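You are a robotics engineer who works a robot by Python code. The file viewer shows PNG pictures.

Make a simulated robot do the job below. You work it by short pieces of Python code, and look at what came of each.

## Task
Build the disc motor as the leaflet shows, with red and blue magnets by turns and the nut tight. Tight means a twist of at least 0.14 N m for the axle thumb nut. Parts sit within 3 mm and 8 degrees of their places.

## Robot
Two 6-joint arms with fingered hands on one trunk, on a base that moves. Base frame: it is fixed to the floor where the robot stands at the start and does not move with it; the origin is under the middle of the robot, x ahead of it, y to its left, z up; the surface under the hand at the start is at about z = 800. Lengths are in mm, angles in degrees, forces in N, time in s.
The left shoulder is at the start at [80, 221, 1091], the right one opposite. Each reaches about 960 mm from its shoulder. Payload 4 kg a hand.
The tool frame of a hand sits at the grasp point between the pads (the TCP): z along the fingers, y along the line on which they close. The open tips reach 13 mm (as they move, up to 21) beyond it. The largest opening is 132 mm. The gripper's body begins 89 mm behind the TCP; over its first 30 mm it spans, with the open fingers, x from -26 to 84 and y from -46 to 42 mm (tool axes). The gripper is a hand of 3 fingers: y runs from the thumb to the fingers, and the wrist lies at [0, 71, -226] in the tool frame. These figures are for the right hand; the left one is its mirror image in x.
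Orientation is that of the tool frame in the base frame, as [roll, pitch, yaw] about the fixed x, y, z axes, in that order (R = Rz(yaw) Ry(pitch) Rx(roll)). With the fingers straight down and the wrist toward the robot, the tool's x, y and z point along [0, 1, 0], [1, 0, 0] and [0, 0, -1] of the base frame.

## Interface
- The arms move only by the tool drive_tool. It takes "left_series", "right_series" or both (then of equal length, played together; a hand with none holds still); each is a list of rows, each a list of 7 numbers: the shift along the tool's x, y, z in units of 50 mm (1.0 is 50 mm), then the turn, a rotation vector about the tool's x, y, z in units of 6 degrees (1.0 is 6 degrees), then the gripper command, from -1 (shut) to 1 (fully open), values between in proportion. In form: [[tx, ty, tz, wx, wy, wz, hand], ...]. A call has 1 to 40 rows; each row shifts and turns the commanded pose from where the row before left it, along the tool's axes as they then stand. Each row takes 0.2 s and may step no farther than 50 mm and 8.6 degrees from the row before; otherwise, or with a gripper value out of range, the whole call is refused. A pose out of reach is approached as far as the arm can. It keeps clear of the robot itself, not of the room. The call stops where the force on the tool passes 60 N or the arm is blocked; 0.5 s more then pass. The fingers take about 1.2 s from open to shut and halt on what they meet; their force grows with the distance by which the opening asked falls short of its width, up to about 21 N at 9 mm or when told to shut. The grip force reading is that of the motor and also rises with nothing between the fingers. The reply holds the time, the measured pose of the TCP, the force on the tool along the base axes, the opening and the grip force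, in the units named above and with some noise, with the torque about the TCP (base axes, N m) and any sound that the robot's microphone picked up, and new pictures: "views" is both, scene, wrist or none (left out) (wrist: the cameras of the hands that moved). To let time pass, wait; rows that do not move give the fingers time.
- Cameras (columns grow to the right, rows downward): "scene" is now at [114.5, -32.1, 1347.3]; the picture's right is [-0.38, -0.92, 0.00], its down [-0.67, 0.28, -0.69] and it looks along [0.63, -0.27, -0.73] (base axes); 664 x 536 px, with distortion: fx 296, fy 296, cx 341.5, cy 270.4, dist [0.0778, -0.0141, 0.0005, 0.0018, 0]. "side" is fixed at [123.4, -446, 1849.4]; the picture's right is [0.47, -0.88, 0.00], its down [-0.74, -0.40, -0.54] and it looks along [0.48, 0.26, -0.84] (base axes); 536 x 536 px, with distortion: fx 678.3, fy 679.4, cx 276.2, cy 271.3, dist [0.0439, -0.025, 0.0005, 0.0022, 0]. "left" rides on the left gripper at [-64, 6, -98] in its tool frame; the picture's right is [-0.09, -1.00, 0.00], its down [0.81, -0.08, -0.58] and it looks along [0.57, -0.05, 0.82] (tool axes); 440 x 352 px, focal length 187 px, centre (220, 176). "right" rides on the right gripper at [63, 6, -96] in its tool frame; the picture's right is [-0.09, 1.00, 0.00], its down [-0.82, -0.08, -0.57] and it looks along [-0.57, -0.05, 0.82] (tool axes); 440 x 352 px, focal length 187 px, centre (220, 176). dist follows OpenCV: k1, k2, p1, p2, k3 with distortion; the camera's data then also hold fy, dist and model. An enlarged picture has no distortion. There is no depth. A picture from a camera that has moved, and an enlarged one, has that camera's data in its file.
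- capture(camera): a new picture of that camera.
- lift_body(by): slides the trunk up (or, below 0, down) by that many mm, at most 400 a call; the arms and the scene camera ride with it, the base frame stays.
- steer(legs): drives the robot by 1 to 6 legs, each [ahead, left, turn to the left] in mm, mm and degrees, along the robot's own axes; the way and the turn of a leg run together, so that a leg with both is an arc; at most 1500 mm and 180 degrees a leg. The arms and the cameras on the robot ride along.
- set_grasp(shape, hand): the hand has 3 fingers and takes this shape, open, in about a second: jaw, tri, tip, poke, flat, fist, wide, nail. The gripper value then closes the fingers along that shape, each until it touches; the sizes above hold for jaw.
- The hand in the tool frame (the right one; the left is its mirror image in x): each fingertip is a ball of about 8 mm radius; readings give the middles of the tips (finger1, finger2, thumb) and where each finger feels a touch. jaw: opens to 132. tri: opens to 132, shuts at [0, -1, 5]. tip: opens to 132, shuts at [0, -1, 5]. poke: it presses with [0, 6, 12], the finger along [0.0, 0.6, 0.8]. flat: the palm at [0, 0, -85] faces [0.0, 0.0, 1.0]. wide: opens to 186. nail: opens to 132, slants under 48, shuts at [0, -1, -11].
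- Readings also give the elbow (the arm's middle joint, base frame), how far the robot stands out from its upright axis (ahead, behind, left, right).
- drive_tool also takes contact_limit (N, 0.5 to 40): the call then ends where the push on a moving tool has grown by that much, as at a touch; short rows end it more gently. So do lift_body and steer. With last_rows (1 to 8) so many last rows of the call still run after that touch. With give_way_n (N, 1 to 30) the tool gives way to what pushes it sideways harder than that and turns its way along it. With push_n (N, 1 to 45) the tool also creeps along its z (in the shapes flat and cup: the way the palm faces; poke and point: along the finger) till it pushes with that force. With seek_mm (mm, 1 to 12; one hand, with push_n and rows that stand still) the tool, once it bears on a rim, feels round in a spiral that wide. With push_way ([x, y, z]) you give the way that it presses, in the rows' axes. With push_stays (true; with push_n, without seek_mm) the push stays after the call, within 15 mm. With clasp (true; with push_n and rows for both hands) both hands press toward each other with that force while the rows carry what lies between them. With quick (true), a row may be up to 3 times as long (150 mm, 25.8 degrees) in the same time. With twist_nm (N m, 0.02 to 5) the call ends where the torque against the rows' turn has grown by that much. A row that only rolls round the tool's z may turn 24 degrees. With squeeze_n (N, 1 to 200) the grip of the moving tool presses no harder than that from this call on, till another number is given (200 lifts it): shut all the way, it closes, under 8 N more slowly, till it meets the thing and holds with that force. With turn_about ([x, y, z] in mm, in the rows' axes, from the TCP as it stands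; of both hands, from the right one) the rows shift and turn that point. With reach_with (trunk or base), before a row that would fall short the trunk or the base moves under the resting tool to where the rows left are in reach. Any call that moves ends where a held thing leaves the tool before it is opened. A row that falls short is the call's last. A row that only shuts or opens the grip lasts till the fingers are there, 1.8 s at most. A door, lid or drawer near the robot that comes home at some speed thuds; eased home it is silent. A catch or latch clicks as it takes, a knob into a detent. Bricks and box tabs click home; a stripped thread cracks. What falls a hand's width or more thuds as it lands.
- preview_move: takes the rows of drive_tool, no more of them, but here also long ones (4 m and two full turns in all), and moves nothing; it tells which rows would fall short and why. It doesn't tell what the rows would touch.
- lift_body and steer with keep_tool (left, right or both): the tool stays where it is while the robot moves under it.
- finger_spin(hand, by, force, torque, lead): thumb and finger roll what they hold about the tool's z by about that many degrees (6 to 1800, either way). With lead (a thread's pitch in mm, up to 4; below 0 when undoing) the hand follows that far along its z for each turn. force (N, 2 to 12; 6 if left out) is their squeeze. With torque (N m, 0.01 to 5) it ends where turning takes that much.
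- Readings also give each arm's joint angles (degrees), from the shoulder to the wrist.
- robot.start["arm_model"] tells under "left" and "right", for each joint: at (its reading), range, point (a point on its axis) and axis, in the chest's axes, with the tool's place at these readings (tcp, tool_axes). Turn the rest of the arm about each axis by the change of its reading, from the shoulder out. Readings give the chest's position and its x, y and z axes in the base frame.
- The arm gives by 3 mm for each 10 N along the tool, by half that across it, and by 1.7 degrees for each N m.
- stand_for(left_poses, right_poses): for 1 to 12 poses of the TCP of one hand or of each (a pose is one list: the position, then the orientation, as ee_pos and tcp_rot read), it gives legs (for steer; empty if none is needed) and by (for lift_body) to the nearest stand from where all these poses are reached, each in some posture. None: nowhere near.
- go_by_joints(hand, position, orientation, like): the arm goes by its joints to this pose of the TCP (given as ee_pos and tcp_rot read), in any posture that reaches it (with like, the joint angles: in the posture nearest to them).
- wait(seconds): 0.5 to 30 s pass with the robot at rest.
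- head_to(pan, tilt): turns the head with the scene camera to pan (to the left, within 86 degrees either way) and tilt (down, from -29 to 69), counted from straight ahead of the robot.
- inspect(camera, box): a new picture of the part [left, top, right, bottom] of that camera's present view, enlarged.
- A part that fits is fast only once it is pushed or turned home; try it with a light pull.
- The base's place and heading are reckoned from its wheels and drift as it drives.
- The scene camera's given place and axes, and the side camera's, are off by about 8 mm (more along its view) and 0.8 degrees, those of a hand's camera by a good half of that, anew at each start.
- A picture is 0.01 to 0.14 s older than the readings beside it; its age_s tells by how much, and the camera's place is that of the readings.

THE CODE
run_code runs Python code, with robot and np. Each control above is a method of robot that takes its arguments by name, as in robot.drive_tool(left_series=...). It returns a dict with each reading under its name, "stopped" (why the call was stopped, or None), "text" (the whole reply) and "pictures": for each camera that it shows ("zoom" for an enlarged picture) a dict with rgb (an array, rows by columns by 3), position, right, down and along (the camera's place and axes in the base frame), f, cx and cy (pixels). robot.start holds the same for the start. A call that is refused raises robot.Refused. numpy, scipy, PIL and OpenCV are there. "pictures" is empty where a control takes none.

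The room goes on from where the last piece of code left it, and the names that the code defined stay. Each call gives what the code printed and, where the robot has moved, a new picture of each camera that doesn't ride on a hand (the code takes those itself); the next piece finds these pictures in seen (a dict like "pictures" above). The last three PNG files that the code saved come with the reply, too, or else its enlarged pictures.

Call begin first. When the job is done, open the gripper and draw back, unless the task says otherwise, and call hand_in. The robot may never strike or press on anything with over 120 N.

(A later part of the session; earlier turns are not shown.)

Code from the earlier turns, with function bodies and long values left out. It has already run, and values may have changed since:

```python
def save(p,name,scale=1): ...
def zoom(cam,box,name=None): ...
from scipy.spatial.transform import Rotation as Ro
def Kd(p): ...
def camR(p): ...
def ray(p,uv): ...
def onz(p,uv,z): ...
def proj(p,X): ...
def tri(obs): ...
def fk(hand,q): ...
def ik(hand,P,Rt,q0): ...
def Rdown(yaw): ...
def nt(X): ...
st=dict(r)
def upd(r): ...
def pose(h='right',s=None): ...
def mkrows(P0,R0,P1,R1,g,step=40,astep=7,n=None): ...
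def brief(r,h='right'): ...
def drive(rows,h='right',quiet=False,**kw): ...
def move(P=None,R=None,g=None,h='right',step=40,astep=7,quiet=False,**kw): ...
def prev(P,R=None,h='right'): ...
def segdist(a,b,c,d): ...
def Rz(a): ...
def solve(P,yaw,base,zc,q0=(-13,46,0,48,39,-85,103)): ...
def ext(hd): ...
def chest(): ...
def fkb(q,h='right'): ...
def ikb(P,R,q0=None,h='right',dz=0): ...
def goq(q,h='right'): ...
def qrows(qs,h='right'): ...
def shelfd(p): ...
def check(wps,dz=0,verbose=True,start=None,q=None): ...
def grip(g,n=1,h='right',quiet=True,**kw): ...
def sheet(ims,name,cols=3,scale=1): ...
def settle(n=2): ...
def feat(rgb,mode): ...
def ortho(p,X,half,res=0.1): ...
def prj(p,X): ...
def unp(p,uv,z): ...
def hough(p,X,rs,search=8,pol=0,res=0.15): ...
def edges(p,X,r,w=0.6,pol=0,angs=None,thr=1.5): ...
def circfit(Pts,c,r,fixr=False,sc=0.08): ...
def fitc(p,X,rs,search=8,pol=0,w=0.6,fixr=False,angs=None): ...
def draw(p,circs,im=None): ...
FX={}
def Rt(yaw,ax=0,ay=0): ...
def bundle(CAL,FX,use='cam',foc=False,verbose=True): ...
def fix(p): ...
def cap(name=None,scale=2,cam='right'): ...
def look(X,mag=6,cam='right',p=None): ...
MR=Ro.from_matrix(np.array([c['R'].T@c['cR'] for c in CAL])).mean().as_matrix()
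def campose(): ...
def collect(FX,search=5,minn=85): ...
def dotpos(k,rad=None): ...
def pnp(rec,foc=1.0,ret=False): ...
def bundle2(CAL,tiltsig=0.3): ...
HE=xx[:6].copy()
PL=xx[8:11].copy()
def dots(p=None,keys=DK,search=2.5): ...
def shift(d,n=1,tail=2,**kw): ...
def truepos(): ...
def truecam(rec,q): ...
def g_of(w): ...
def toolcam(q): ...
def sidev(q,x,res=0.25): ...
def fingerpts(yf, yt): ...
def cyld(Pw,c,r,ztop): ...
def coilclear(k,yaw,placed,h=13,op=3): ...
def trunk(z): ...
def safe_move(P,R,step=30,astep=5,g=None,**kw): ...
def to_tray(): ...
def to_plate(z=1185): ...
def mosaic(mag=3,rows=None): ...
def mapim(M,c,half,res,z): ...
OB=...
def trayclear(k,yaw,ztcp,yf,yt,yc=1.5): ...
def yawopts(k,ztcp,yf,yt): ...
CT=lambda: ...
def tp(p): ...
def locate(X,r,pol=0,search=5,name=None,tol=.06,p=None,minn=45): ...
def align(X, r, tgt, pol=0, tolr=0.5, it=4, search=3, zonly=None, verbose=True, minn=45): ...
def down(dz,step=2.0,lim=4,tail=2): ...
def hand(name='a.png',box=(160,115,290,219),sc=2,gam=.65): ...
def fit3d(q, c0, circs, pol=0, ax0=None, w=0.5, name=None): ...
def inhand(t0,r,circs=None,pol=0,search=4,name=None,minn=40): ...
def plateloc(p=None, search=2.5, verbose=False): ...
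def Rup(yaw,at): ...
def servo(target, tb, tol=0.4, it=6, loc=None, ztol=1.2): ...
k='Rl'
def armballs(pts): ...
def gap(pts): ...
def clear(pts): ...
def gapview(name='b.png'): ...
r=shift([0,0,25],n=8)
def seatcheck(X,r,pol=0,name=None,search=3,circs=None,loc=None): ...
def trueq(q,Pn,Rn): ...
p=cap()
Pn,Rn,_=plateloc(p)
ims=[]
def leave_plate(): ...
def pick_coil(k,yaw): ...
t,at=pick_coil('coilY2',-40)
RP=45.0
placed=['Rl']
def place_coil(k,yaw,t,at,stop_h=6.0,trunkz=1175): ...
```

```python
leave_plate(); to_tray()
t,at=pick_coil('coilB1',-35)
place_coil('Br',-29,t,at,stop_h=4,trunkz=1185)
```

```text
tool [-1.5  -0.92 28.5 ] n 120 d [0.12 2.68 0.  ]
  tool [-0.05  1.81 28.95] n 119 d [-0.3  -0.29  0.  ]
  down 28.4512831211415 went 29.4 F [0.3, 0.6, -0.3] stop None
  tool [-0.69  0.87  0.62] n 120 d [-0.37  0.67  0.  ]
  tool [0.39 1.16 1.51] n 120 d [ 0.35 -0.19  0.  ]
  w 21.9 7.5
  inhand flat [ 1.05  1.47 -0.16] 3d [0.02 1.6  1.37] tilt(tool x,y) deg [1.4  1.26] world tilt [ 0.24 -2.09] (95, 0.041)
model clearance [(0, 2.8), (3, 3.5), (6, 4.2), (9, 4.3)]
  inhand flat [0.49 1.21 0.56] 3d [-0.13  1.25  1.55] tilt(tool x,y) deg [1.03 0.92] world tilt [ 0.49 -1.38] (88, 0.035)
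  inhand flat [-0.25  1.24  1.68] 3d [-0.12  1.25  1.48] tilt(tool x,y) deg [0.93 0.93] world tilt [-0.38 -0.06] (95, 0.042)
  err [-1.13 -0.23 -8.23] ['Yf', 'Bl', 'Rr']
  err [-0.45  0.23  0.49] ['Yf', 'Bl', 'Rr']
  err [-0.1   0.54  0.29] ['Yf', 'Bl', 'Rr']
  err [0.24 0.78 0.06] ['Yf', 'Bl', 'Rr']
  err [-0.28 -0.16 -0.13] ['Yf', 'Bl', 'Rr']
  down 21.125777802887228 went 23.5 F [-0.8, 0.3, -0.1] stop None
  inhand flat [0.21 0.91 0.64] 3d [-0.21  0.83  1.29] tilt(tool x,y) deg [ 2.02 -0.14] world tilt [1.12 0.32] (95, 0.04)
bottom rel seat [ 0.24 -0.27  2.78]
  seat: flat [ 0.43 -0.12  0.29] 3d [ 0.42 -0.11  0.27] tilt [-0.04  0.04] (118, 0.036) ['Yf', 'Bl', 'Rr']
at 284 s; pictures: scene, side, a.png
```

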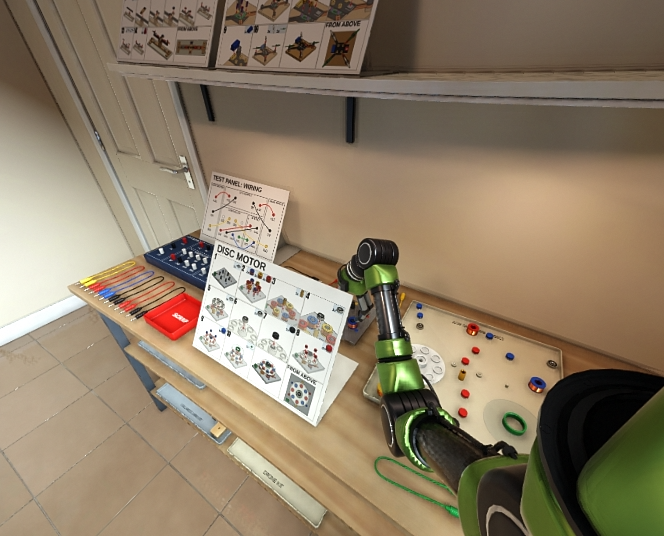

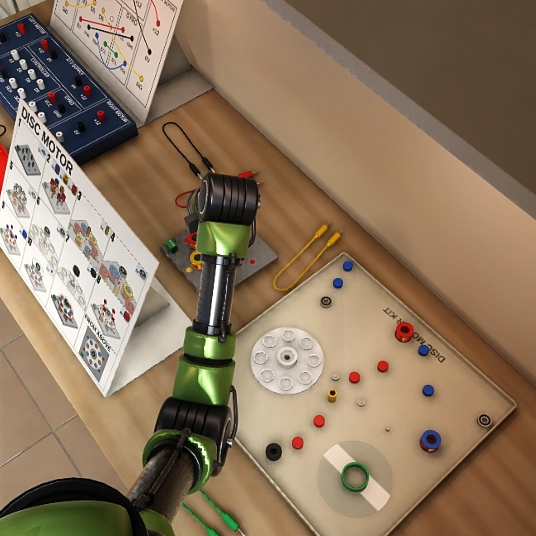

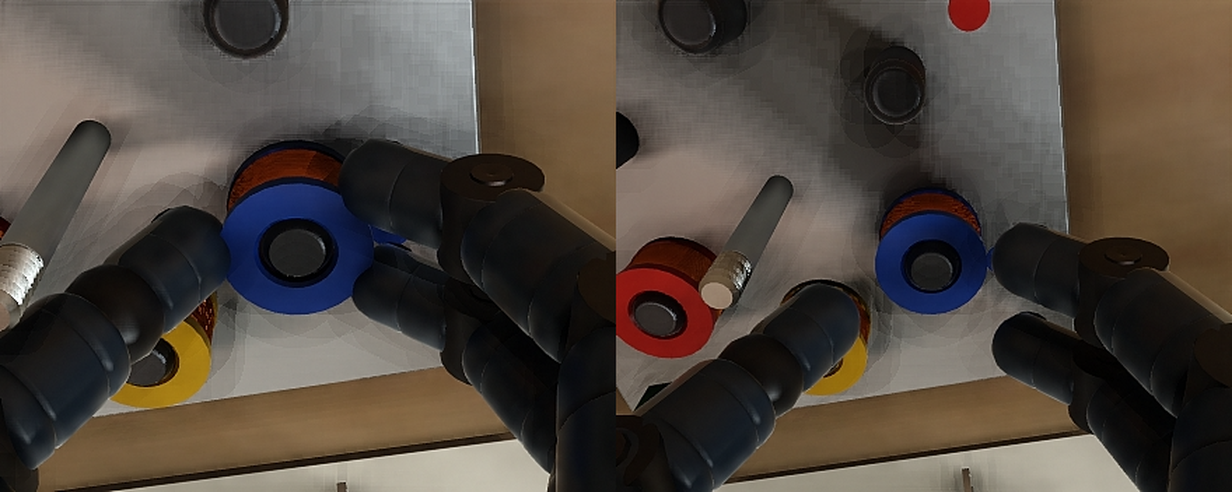

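```python
def pick_coil(k,yaw,w=42):
    X=np.array([*OB[k][:2],825.4]); grip(g_of(w),1,squeeze_n=8)
    safe_move(X+[0,0,75],Rt(yaw)); safe_move(X+[0,0,30],Rt(yaw),step=15); settle()
    L=locate(X,14.91,search=7); L=align(L['c'],14.91,(0,1.2,None),tolr=.7)
    r=down(L['t'][2]+0.3,3); assert not r['stopped']
    L=align(L['c'],14.91,(0,1.2,-0.3),tolr=.7,it=3)
    r=grip(-1,1,squeeze_n=8); r=settle(2); print('  w',r['right_grip_width'],r['right_finger_force'])
    r=shift([0,0,15],n=4); t,at,L=inhand(L['t'],14.91); del OB[k]
    P,R=pose(); safe_move(P+[0,0,65],R,step=15)
    return t,at
leave_plate(); to_tray()
t,at=pick_coil('coilB2',-80)
place_coil('Bl',7,t,at,stop_h=5,trunkz=1185)
```

```text
tool [ 0.59  0.61 29.13] n 119 d [ 0.69 -0.47  0.  ]
  tool [ 0.06  1.31 28.88] n 119 d [-0.06 -0.07  0.  ]
  down 29.180250632620748 went 30.1 F [-0.2, 0.3, 0.1] stop None
  tool [-0.63  0.05 -0.21] n 118 d [ 1.02  0.82 -0.09]
  tool [-0.19  1.75  0.42] n 118 d [-0.57  0.09 -0.72]
  tool [0.31 1.49 0.11] n 119 d [-0.23 -0.36 -0.41]
  w 21.4 7.6
  inhand flat [ 0.32  1.5  -0.56] 3d [ 0.38  1.53 -0.63] tilt(tool x,y) deg [-0.1   0.75] world tilt [-0.84 -0.04] (98, 0.035)
model clearance [(0, 2.5), (3, 4.2), (6, 5.8), (9, 7.7)]
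  inhand flat [ 0.39  1.48 -0.54] 3d [ 0.38  1.51 -0.5 ] tilt(tool x,y) deg [0.14 0.95] world tilt [-0.47 -0.97] (95, 0.036)
  inhand flat [ 1.7   1.25 -2.08] 3d [ 0.61  1.11 -0.42] tilt(tool x,y) deg [2.3  0.23] world tilt [1.92 1.01] (98, 0.04)
  err [ 2.23 -0.59 -5.94] ['Yf', 'Bl', 'Rr']
  err [ 0.27 -0.55 -1.08] ['Yf', 'Bl']
  err [ 0.18  0.69 -0.27] ['Yf', 'Bl']
  err [-0.51 -0.27  0.91] ['Yf', 'Bl']
  err [-0.35 -0.04 -0.29] ['Yf', 'Bl']
  down 20.287722531805684 went 20.8 F [0.4, 0.3, -0.4] stop None
  inhand flat [ 0.57  1.44 -0.66] 3d [ 0.5   1.44 -0.55] tilt(tool x,y) deg [0.35 1.15] world tilt [ 0.16 -0.18] (91, 0.037)
bottom rel seat [ 0.57 -0.18  4.07]
  seat: flat [0.47 0.06 0.23] 3d [0.48 0.06 0.25] tilt [-0.07 -0.1 ] (114, 0.043) ['Yf', 'Bl']
at 330 s; pictures: scene, side, a.png
```

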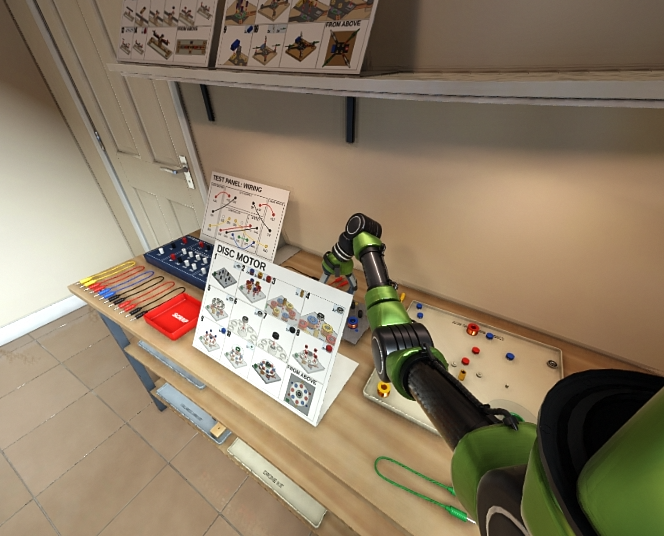

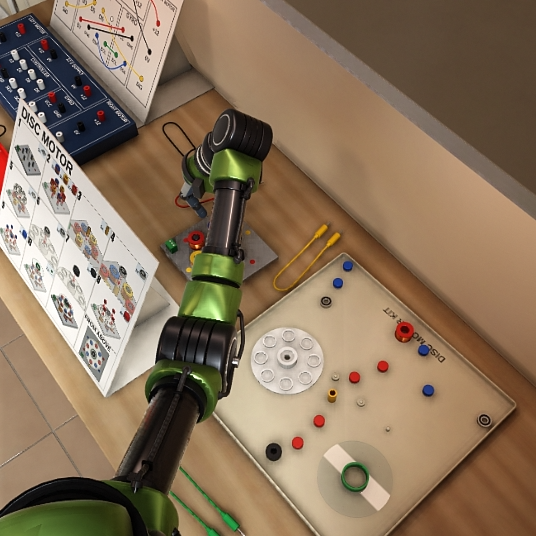

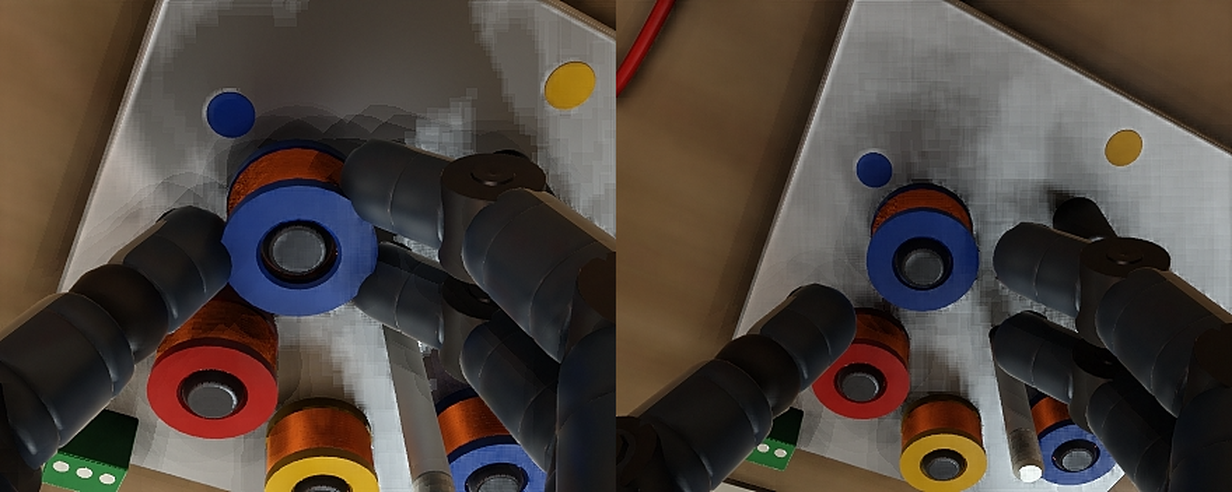

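```python
leave_plate(); to_tray()
safe_move([540,-190,915],Rt(-20))
t,at=pick_coil('coilY1',5,w=40)
safe_move([540,-190,915],Rt(-20),step=20)
place_coil('Yf',-48,t,at,stop_h=7,trunkz=1185)
```

```text
tool [ 2.51 -2.11 26.  ] n 60 d [2.2  3.49 0.  ]
  tool [ 0.18  1.41 26.12] n 59 d [ 0.17 -0.24  0.  ]
  down 26.422792636964044 went 26.1 F [0.2, -0.6, 0.1] stop None
  tool [-3.75  1.85  4.77] n 114 d [-3.68 -0.97 -5.07]
  tool [0.88 1.44 0.23] n 115 d [ 0.89 -0.17 -0.53]
  tool [ 0.27  0.39 -0.16] n 117 d [ 0.19  0.83 -0.14]
  w 22.9 6.3
  inhand flat [-1.5   2.13  1.19] 3d [-0.1   2.47 -0.79] tilt(tool x,y) deg [-1.78  1.54] world tilt [-1.54 -1.56] (97, 0.04)
Traceback (most recent call last):
  File "code61", line 4, in <module>
    t,at=pick_coil('coilY1',5,w=40)
         ~~~~~~~~~^^^^^^^^^^^^^^^^^
  File "code60", line 10, in pick_coil
    P,R=pose(); safe_move(P+[0,0,65],R,step=15)
                ~~~~~~~~~^^^^^^^^^^^^^^^^^^^^^^
  File "code47", line 10, in safe_move
    assert o['err']<1.5 and o['leaf']>55 and o['hand']>45 and o['shelf']>75 and o['elbz']>900 and o['wall']>12,o
           ^^^^^^^^^^^^^^^^^^^^^^^^^^^^^^^^^^^^^^^^^^^^^^^^^^^^^^^^^^^^^^^^^^^^^^^^^^^^^^^^^^^^^^^^^^^^^^^^^^^
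AssertionError: {'err': 0.0, 'leaf': 101.0, 'hand': 42.4, 'shelf': 289.8, 'elbz': 1010.6, 'marg': 7.6, 'wall': 340.3}
at 352 s; pictures: scene, side, 840_zoom.png, 843_zoom.png, 848_zoom.png
```

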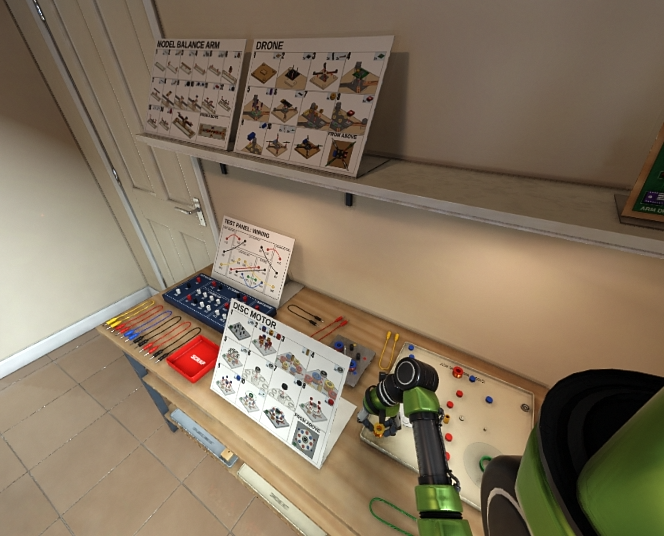

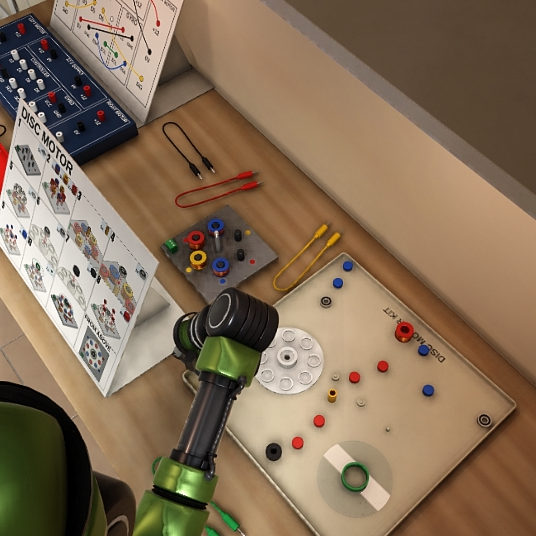

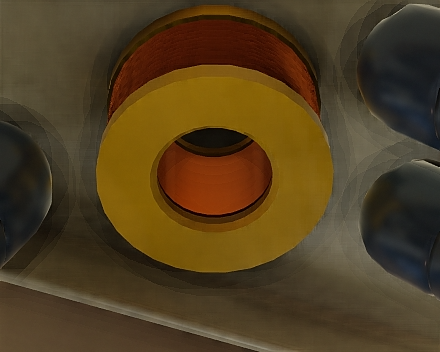

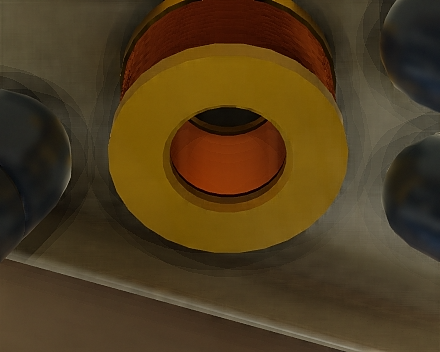

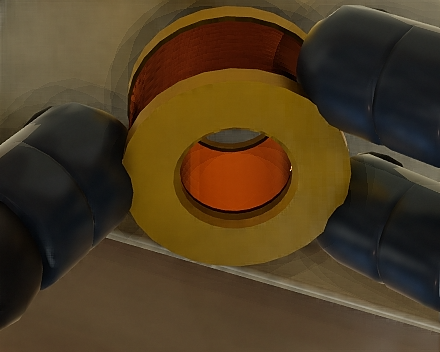

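```python
P,R=pose(); safe_move(P+[0,-5,25],R,step=10); safe_move([530,-200,905],Rt(-20),step=15)
t,at,L=inhand([0,2,-0.8],14.91,name='b.png')
for rr in (7.5,8.0,8.5):
    f=fitc(L['q'],L['f']['c'],[rr],0,w=.3); print(rr,f and (f['c']-L['f']['c'],f['r'],f['n']))
print(OB.keys())
place_coil('Yf',-48,t,at,stop_h=7,trunkz=1185)
```

```text
inhand flat [-1.75  2.06  1.58] 3d [-0.07  2.47 -0.79] tilt(tool x,y) deg [-1.84  1.57] world tilt [-2.21 -1.  ] (100, 0.043)
7.5 (array([ 0.49, -0.48,  0.  ]), np.float64(7.217729414175534), 115)
8.0 (array([-0.11, -0.03,  0.  ]), np.float64(7.91141567784155), 93)
8.5 (array([ 0.03, -0.4 ,  0.  ]), np.float64(8.026262807167711), 39)
dict_keys(['coilR1', 'magR1', 'magR2', 'magR3', 'magR4', 'magB1', 'magB2', 'magB3', 'magB4', 'peg1', 'peg2', 'peg3', 'nut', 'spacer', 'bear1', 'bear2', 'rotor', 'rotord', 'cover', 'coverd'])
model clearance [(0, 0.2), (3, 2.1), (6, 4.0), (9, 5.9)]
  inhand flat [-2.69  1.5   3.04] 3d [-0.14  1.96 -0.77] tilt(tool x,y) deg [-3.05  0.4 ] world tilt [-2.92  1.42] (98, 0.039)
  inhand flat [ 1.26  2.03 -2.47] 3d [ 0.13  1.92 -0.74] tilt(tool x,y) deg [-1.33  0.9 ] world tilt [ 1.04 -1.56] (94, 0.035)
  err [ 0.27  1.7  -6.17] ['Yf', 'Rr']
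  err [-0.28  0.49 -0.02] ['Yf', 'Rr']
  err [-0.    0.3  -0.02] ['Yf', 'Rr']
  down 18.01850523415237 went 16.2 F [-0.7, 0.6, -1.7] stop None
  inhand flat [ 0.54  1.53 -1.82] 3d [ 0.02  1.48 -1.03] tilt(tool x,y) deg [-2.32 -0.38] world tilt [1.34 0.07] (94, 0.035)
bottom rel seat [ 0.02 -0.57  7.61]
  seat: flat [-0.12 -0.22  0.18] 3d [-0.17 -0.17  0.06] tilt [ 0.04 -0.13] (116, 0.036) ['Yf', 'Rr']
at 375 s; pictures: scene, side, b.png, a.png
```

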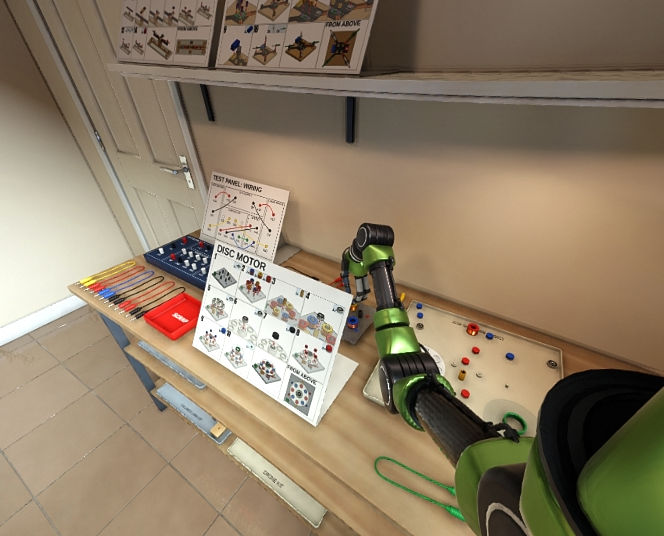

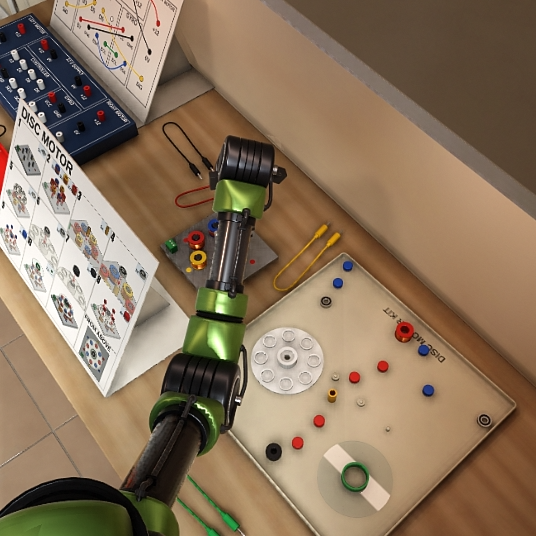

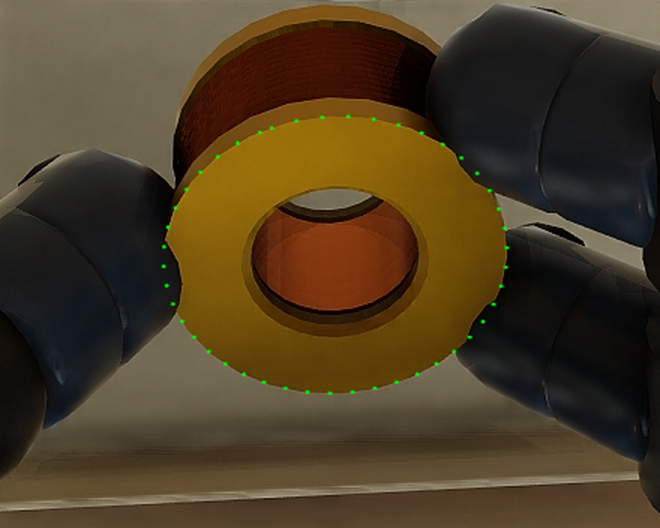

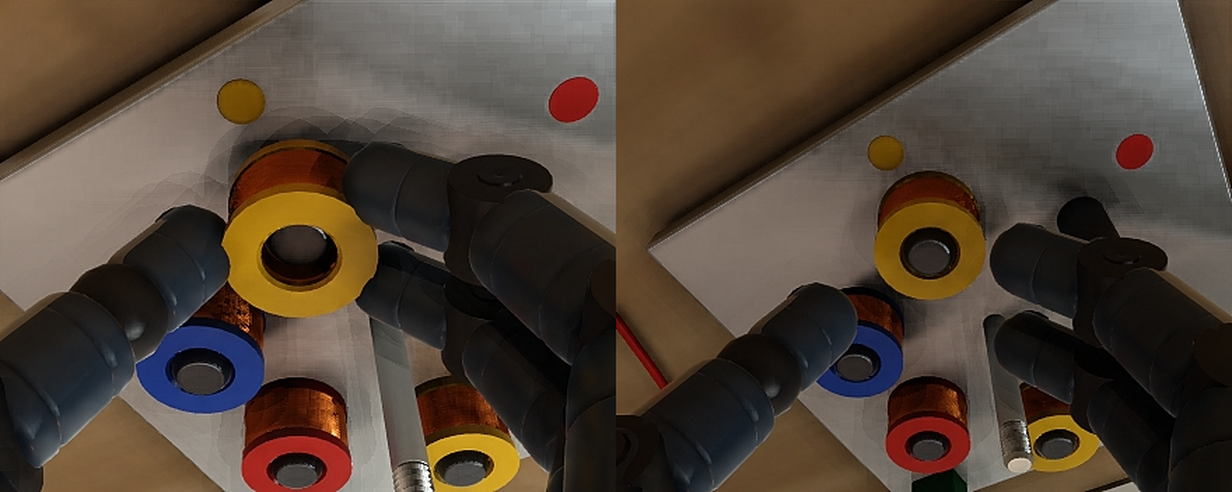

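```python
leave_plate(); to_tray()
t,at=pick_coil('coilR1',-70,w=40)
place_coil('Rr',-17,t,at,stop_h=4,trunkz=1200)
```

```text
tool [ 0.03  0.5  30.3 ] n 116 d [0.7  0.28 0.  ]
  tool [-0.55  1.1  30.5 ] n 116 d [-0.11  0.64  0.  ]
  down 30.797084975510717 went 30.9 F [0.4, -0.3, -0.2] stop None
  tool [ 0.73  1.25 -0.81] n 119 d [ 0.2 -0.7  0.5]
  tool [-0.34  1.41 -0.49] n 119 d [-0.31  0.24  0.19]
  w 22.6 7.8
  inhand flat [-0.18  2.52 -1.67] 3d [-0.63  2.56 -1.  ] tilt(tool x,y) deg [0.47 1.28] world tilt [-1.07 -1.06] (103, 0.036)
model clearance [(0, 3.3), (3, 3.6), (6, 3.6), (9, 3.6)]
  inhand flat [-1.12  1.97 -0.42] 3d [-0.77  1.99 -0.96] tilt(tool x,y) deg [-0.62  0.07] world tilt [-0.57  0.39] (106, 0.038)
  inhand flat [-0.73  2.24 -1.02] 3d [-0.82  2.23 -0.89] tilt(tool x,y) deg [-0.3   0.34] world tilt [0.18 0.01] (104, 0.036)
  err [-2.23  1.29 -7.99] ['Yf', 'Bl', 'Br', 'Rr']
  err [-0.33  0.19  0.11] ['Yf', 'Bl', 'Br', 'Rr']
  down 20.887232032928978 went 21.0 F [-0.1, 0.2, -0.3] stop None
  inhand flat [-0.71  2.27 -1.09] 3d [-0.81  2.27 -0.94] tilt(tool x,y) deg [-0.29  0.42] world tilt [ 0.15 -0.16] (105, 0.043)
bottom rel seat [ 0.46 -0.28  4.41]
  seat: flat [ 0.55 -0.07  0.28] 3d [ 0.51 -0.05  0.2 ] tilt [0.07 0.06] (118, 0.034) ['Yf', 'Bl', 'Br', 'Rr']
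at 417 s; pictures: scene, side, a.png
```

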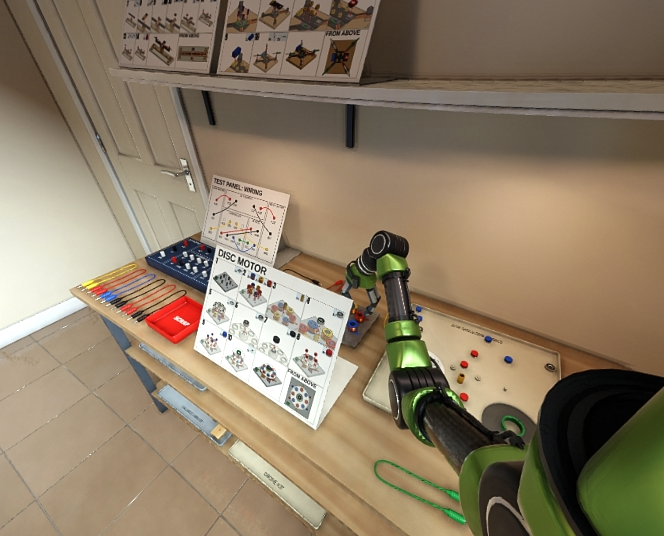

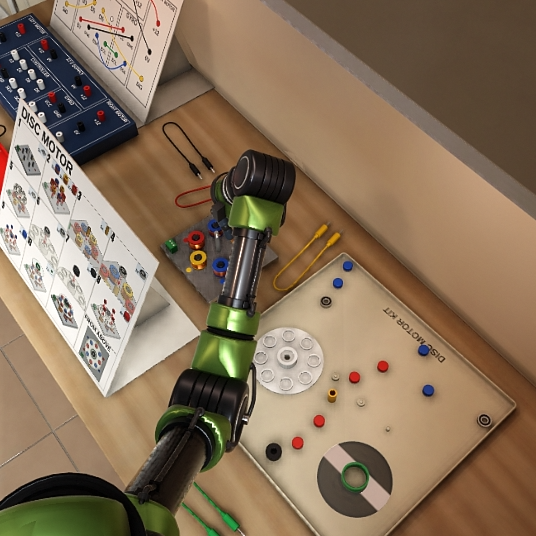

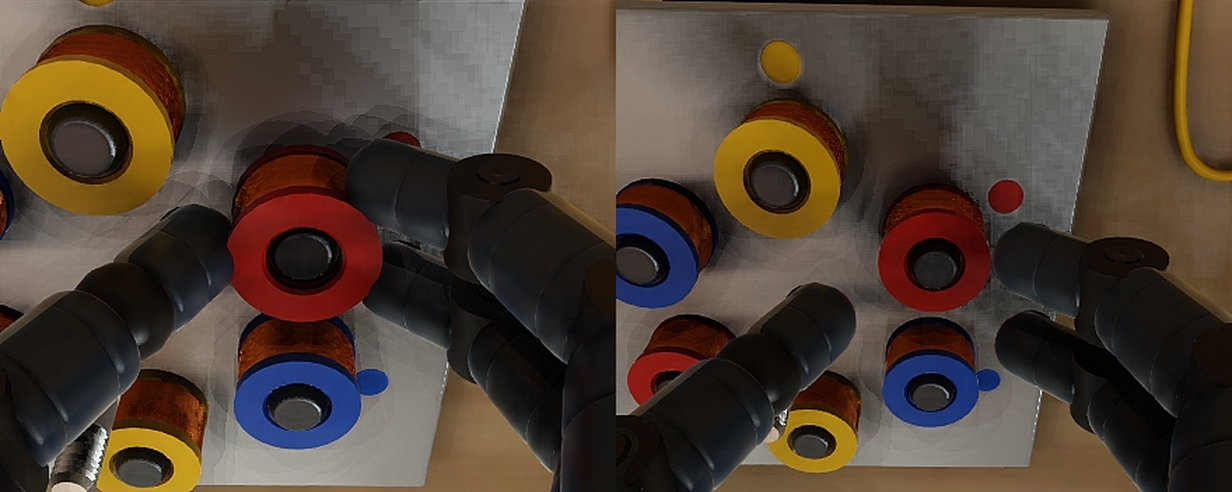

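```python
leave_plate(); to_tray()
yawopts('spacer',828,19,20)
X=FX['spacer'][0].copy(); grip(g_of(24),1)
safe_move(X+[0,0,70],Rt(-55)); safe_move(X+[0,0,25],Rt(-55),step=15); settle()
L=locate(X,6.95,search=4,name='a.png'); print(L['c'],L['t'],L['n'],L['rms'])
for rr in (4.2,4.6,5.0):
    f=fitc(L['q'],L['f']['c'],[rr],0,w=.3); print(rr,f and (f['c']-L['f']['c'],f['r']*6.95/L['f']['r'],f['n']))
hand('b.png',box=(120,70,320,230))
```

```text
spacer [(-90, 5.5, 214), (-80, 4.4, 220), (-70, 4.5, 216), (-60, 5.9, 209), (-50, 8.1, 204), (-40, 10.3, 202), (-30, 12.3, 202), (-20, 11.8, 203), (-10, 11.9, 202)]
[ 540.01 -321.14  830.28] [ 1.12 -1.69 26.06] 111 0.03577222584392743
4.2 (array([ 0.14, -0.29,  0.  ]), np.float64(4.245072664548055), 74)
4.6 (array([-0.01,  0.  ,  0.  ]), np.float64(4.855179224989657), 120)
5.0 (array([-0.01,  0.  ,  0.  ]), np.float64(4.856687110113431), 120)
at 428 s; pictures: scene, side, a.png, b.png
```

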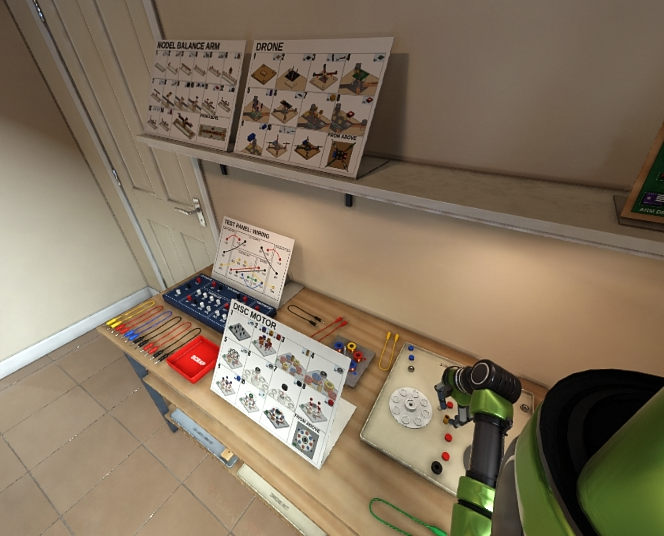

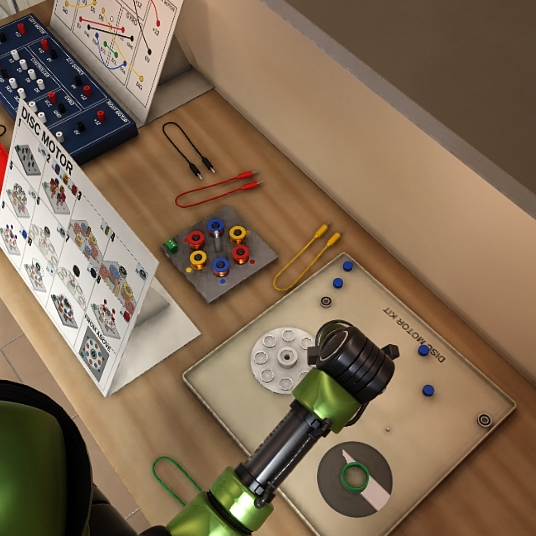

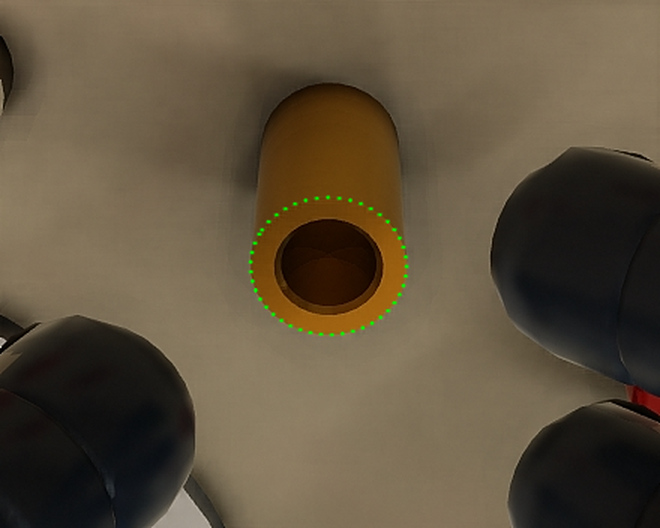

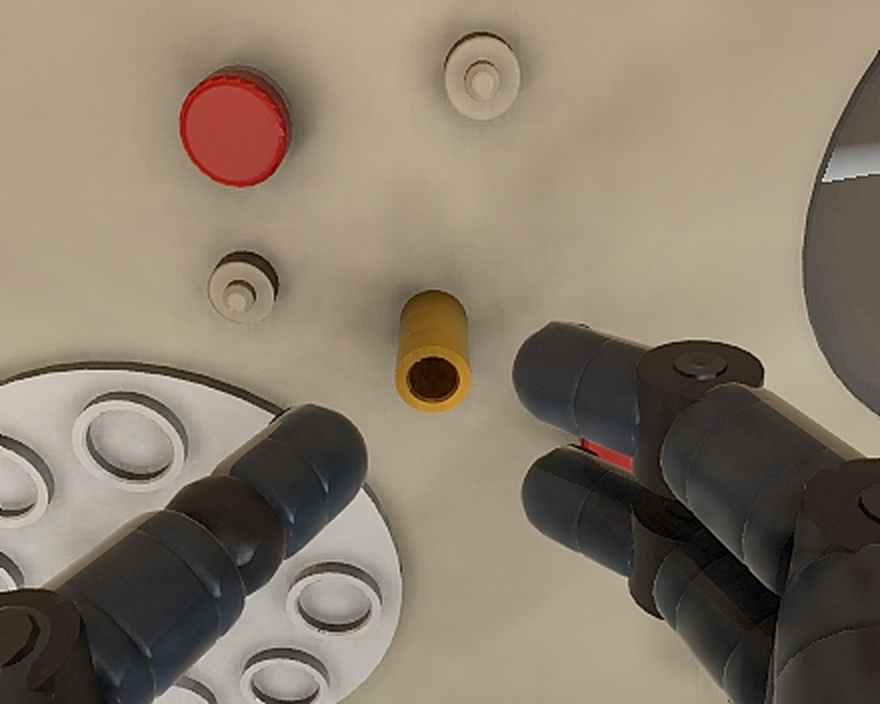

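```python
SC=[(6.95,0),(4.856,0)]
L=align(L['c'],6.95,(0,3,None),tolr=.6)
r=down(L['t'][2]+3,3); assert not r['stopped']
L=align(L['c'],6.95,(0,3,-3),tolr=.5,it=5)
r=grip(-1,1,squeeze_n=5); r=settle(3); brief(r); print(r['right_fingertips'])
t,at,L=inhand(L['t'],6.95,SC)
r=shift([0,0,15],n=5); brief(r); t,at,L=inhand(t,6.95,SC,name='b.png'); hand(box=(140,105,310,241))
```

```text
tool [ 1.16 -1.68 25.99] n 114 d [4.29 1.73 0.  ]
  tool [ 0.71  3.8  25.43] n 113 d [-0.47 -1.01  0.  ]
  tool [-0.26  2.9  26.25] n 117 d [-0.25  0.28  0.  ]
  down 29.249508891858955 went 28.9 F [0.2, -0.7, 0.7] stop None
  tool [-0.25  3.69 -3.91] n 120 d [-0.7  -0.19  0.92]
  tool [-0.24  3.13 -3.21] n 120 d [-0.24  0.12  0.21]
t 435.0 pos [541.6, -319.8, 825.5] rot [179.7, 0.3, -55.2] F [-0.6, -0.4, -0.2] M [0.03, -0.02, -0.01] w 3.4 gf 4.4 stop None
   > right_touch: [[5.7, 7.0, 4.7], [-7.2, 6.4, 4.8], [-0.9, -3.8, 3.9]]
[[12.4, 9.0, 5.0], [-11.9, 8.9, 5.7], [0.1, -10.7, 3.9]]
  inhand flat [-0.81  3.33 -3.06] 3d [-0.21  3.39 -3.91] tilt(tool x,y) deg [-1.73  3.31] world tilt [-3.23 -0.5 ] (239, 0.028)
t 436.9 pos [541.6, -319.6, 843.0] rot [179.7, 0.3, -55.2] F [0.2, -0.5, -0.3] M [-0.01, -0.03, 0.0] w 2.5 gf 5.1 stop None
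   > right_touch: [[5.1, 7.1, 5.3], [-7.3, 5.0, 4.5], [-0.7, -2.5, 4.5]]
  inhand flat [-0.89  3.63 -2.92] 3d [-0.27  3.69 -3.82] tilt(tool x,y) deg [-1.93  3.97] world tilt [-3.85 -0.67] (240, 0.028)
at 437 s; pictures: scene, side, b.png, a.png
```

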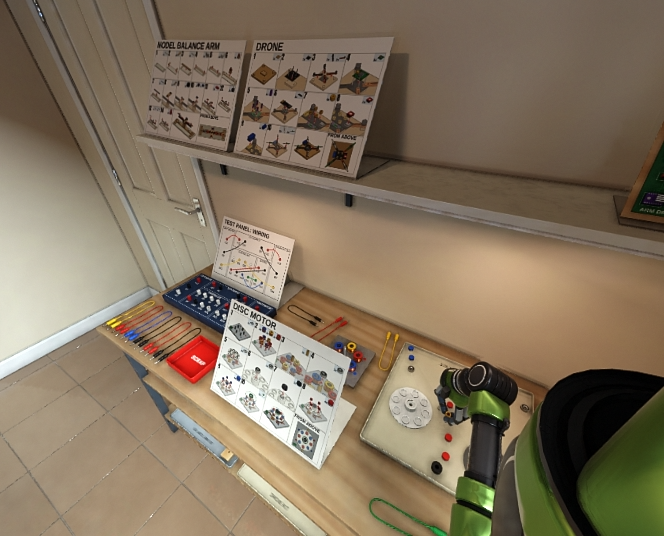

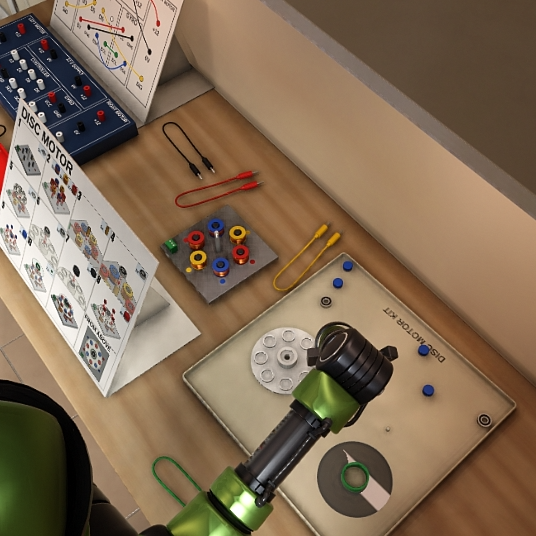

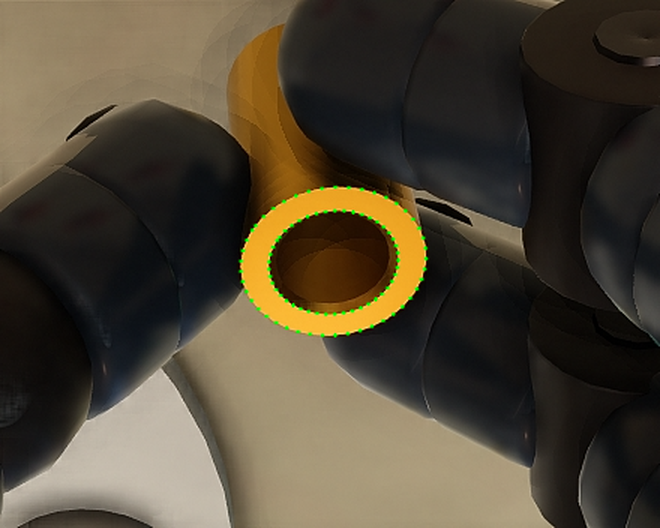

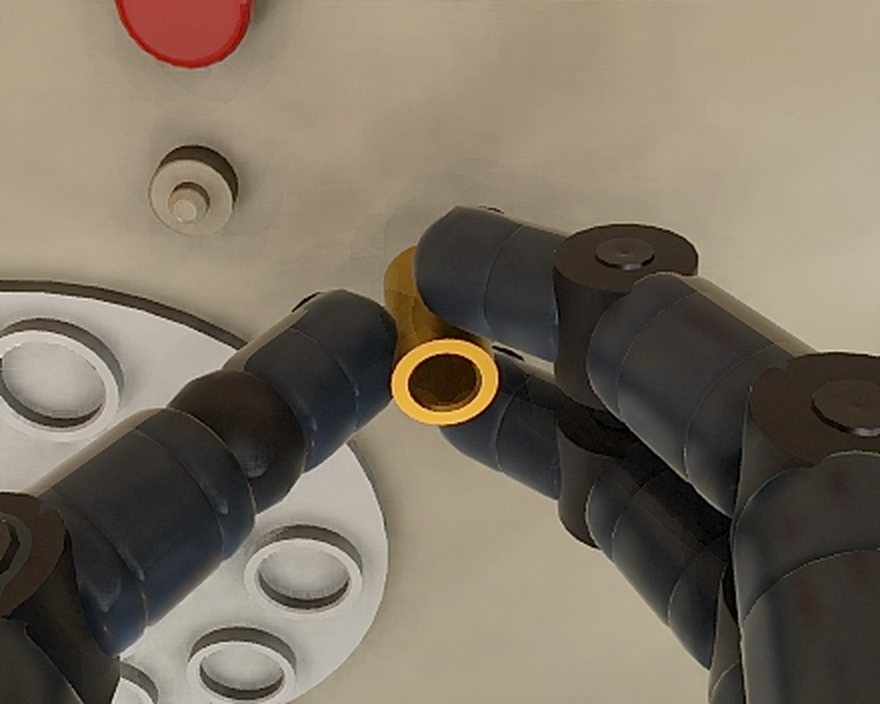

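```python
del OB['spacer']
P,R=pose(); safe_move(P+[0,0,65],R,step=15)
to_plate(1210); t,at,L=inhand(t,6.95,SC); tb=t-at*25
T=PL+[0,0,59]; R=Rup(-15,at)
safe_move(T+[0,0,22]-R@tb,R,step=15,astep=3); settle()
t,at,L=inhand(t,6.95,SC); tb=t-at*25; R=Rup(-15,at)
safe_move(T+[0,0,9]-R@tb,R,step=5,astep=2); settle()
t,at,L=inhand(t,6.95,SC); tb=t-at*25
d,P,Rn=servo(T+[0,0,2.5],tb,tol=.35,it=8); hand(box=(140,85,310,221))
```

```text
inhand flat [-0.74  3.55 -2.89] 3d [-0.02  3.65 -3.93] tilt(tool x,y) deg [-1.37  3.87] world tilt [-3.41 -2.85] (238, 0.03)
  inhand flat [ 0.54  3.05 -4.58] 3d [ 0.06  2.97 -3.92] tilt(tool x,y) deg [-1.19  1.25] world tilt [0.95 2.42] (238, 0.028)
  inhand flat [ 0.24  3.   -4.16] 3d [ 0.05  2.98 -3.91] tilt(tool x,y) deg [-1.17  1.14] world tilt [0.12 0.32] (236, 0.03)
  err [ 0.03 -0.32 -5.83] ['Yf', 'Bl', 'Rr']
  err [-0.2  -0.22 -0.78] ['Bl', 'Rr']
at 449 s; pictures: scene, side, a.png
```

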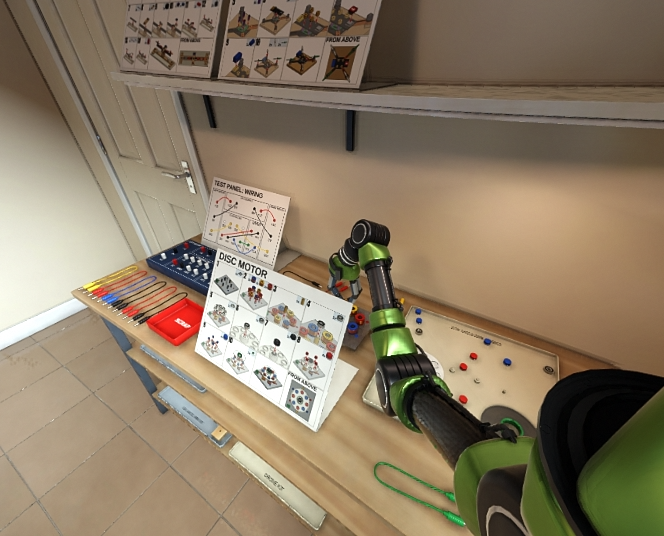

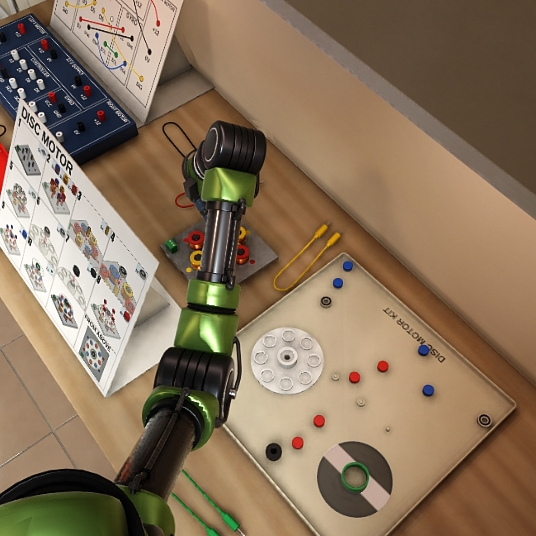

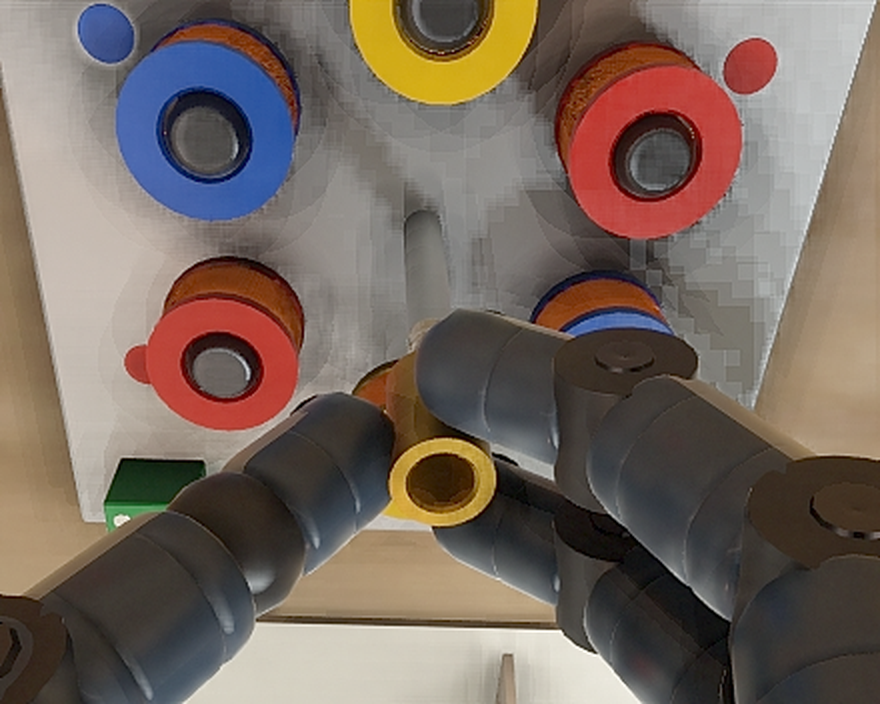

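```python
def where(t,r,circs,H,ref,loc=None,**kw):
    P,Rn,_=(loc or plateloc)(); t,at,L=inhand(t,r,circs,**kw); e=P+Rn@(t-at*H)-ref; print('  bottom rel',e,'top rel',P+Rn@t-ref); return t,at,e
r=down(14,0.8,lim=2.5); t,at,e=where(t,6.95,SC,25,PL); hand(box=(140,85,310,221))
```

```text
down 14 went 13.8 F [0.6, -0.3, -0.4] stop None
  inhand flat [ 0.96  3.51 -4.82] 3d [ 0.26  3.48 -3.81] tilt(tool x,y) deg [0.01 3.3 ] world tilt [ 0.88 -2.05] (239, 0.026)
  bottom rel [ 0.05 -0.22 48.28] top rel [ 0.42 -1.13 73.26]
at 453 s; pictures: scene, side, a.png
```

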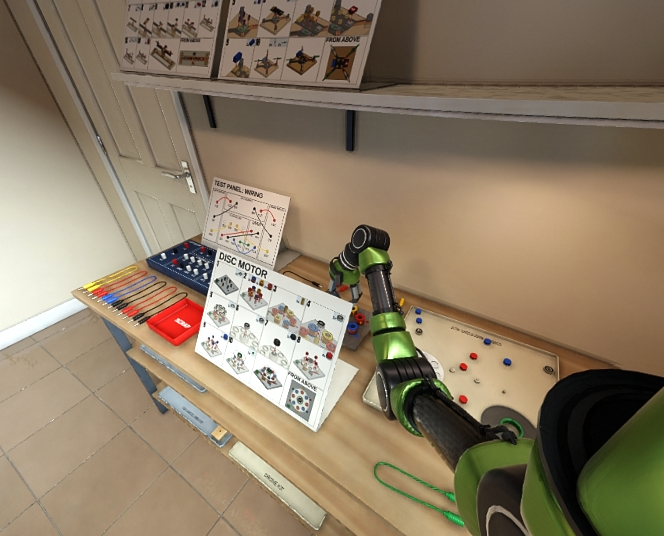

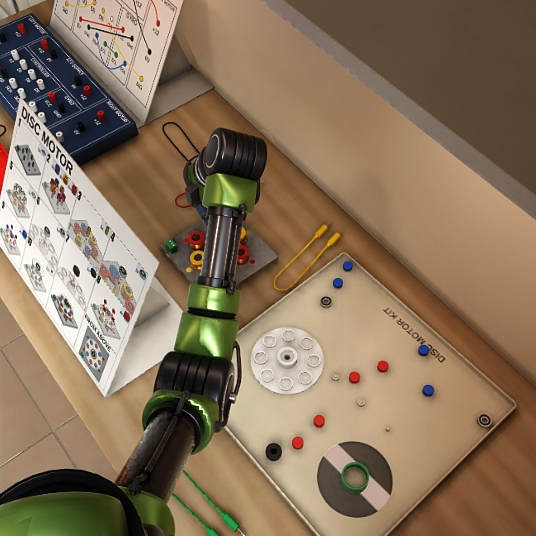

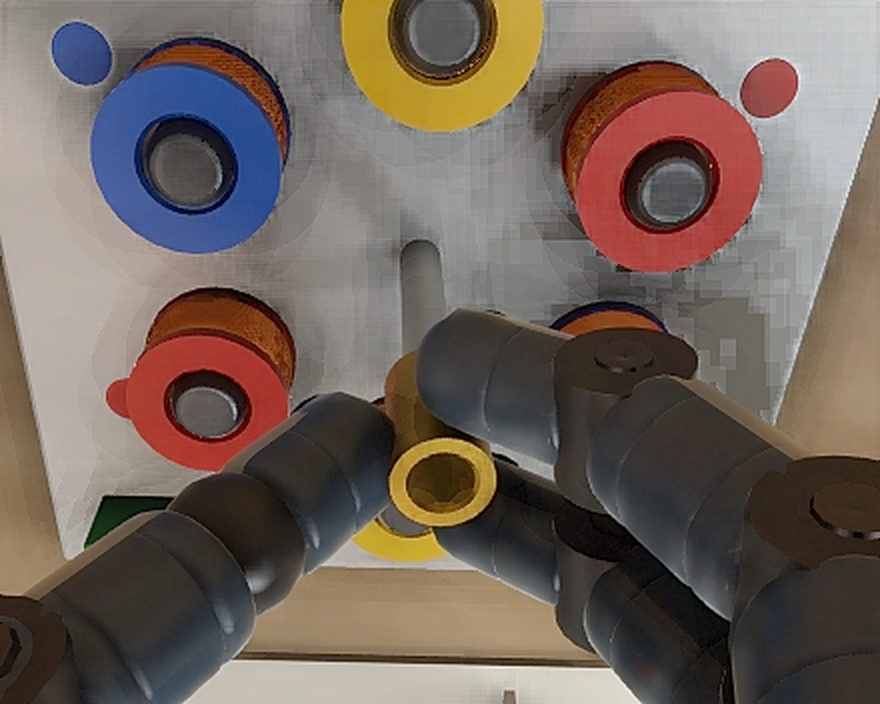

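```python
shift([-0.2,0.6,0])
r=down(24,1.5,lim=3); t,at,e=where(t,6.95,SC,25,PL)
if not r['stopped']:
    r=down(e[2]-1.0,1.5,lim=3); t,at,e=where(t,6.95,SC,25,PL)
hand(box=(140,85,310,221))
```

```text
down 24 went 24.3 F [0.1, -0.1, 0.1] stop None
  inhand flat [ 0.25  3.3  -3.82] 3d [ 0.19  3.29 -3.74] tilt(tool x,y) deg [-1.35  1.96] world tilt [-0.17 -0.38] (194, 0.036)
  bottom rel [ 0.58 -0.31 23.37] top rel [ 0.5  -0.48 48.37]
  down 22.37232026820277 went 23.0 F [2.6, 0.5, 0.2] stop stopped in row 17 (right hand): the force on the tool changed by as much as was asked; the commanded pose now lies on the row's line, as far along as the tool got
  inhand flat [ 0.4   2.86 -4.2 ] 3d [ 0.41  2.86 -4.23] tilt(tool x,y) deg [-1.34  1.68] world tilt [-0.23 -0.07] (175, 0.04)
  bottom rel [ 0.01 -0.22  1.78] top rel [-0.09 -0.25 26.78]
at 461 s; pictures: scene, side, a.png
```

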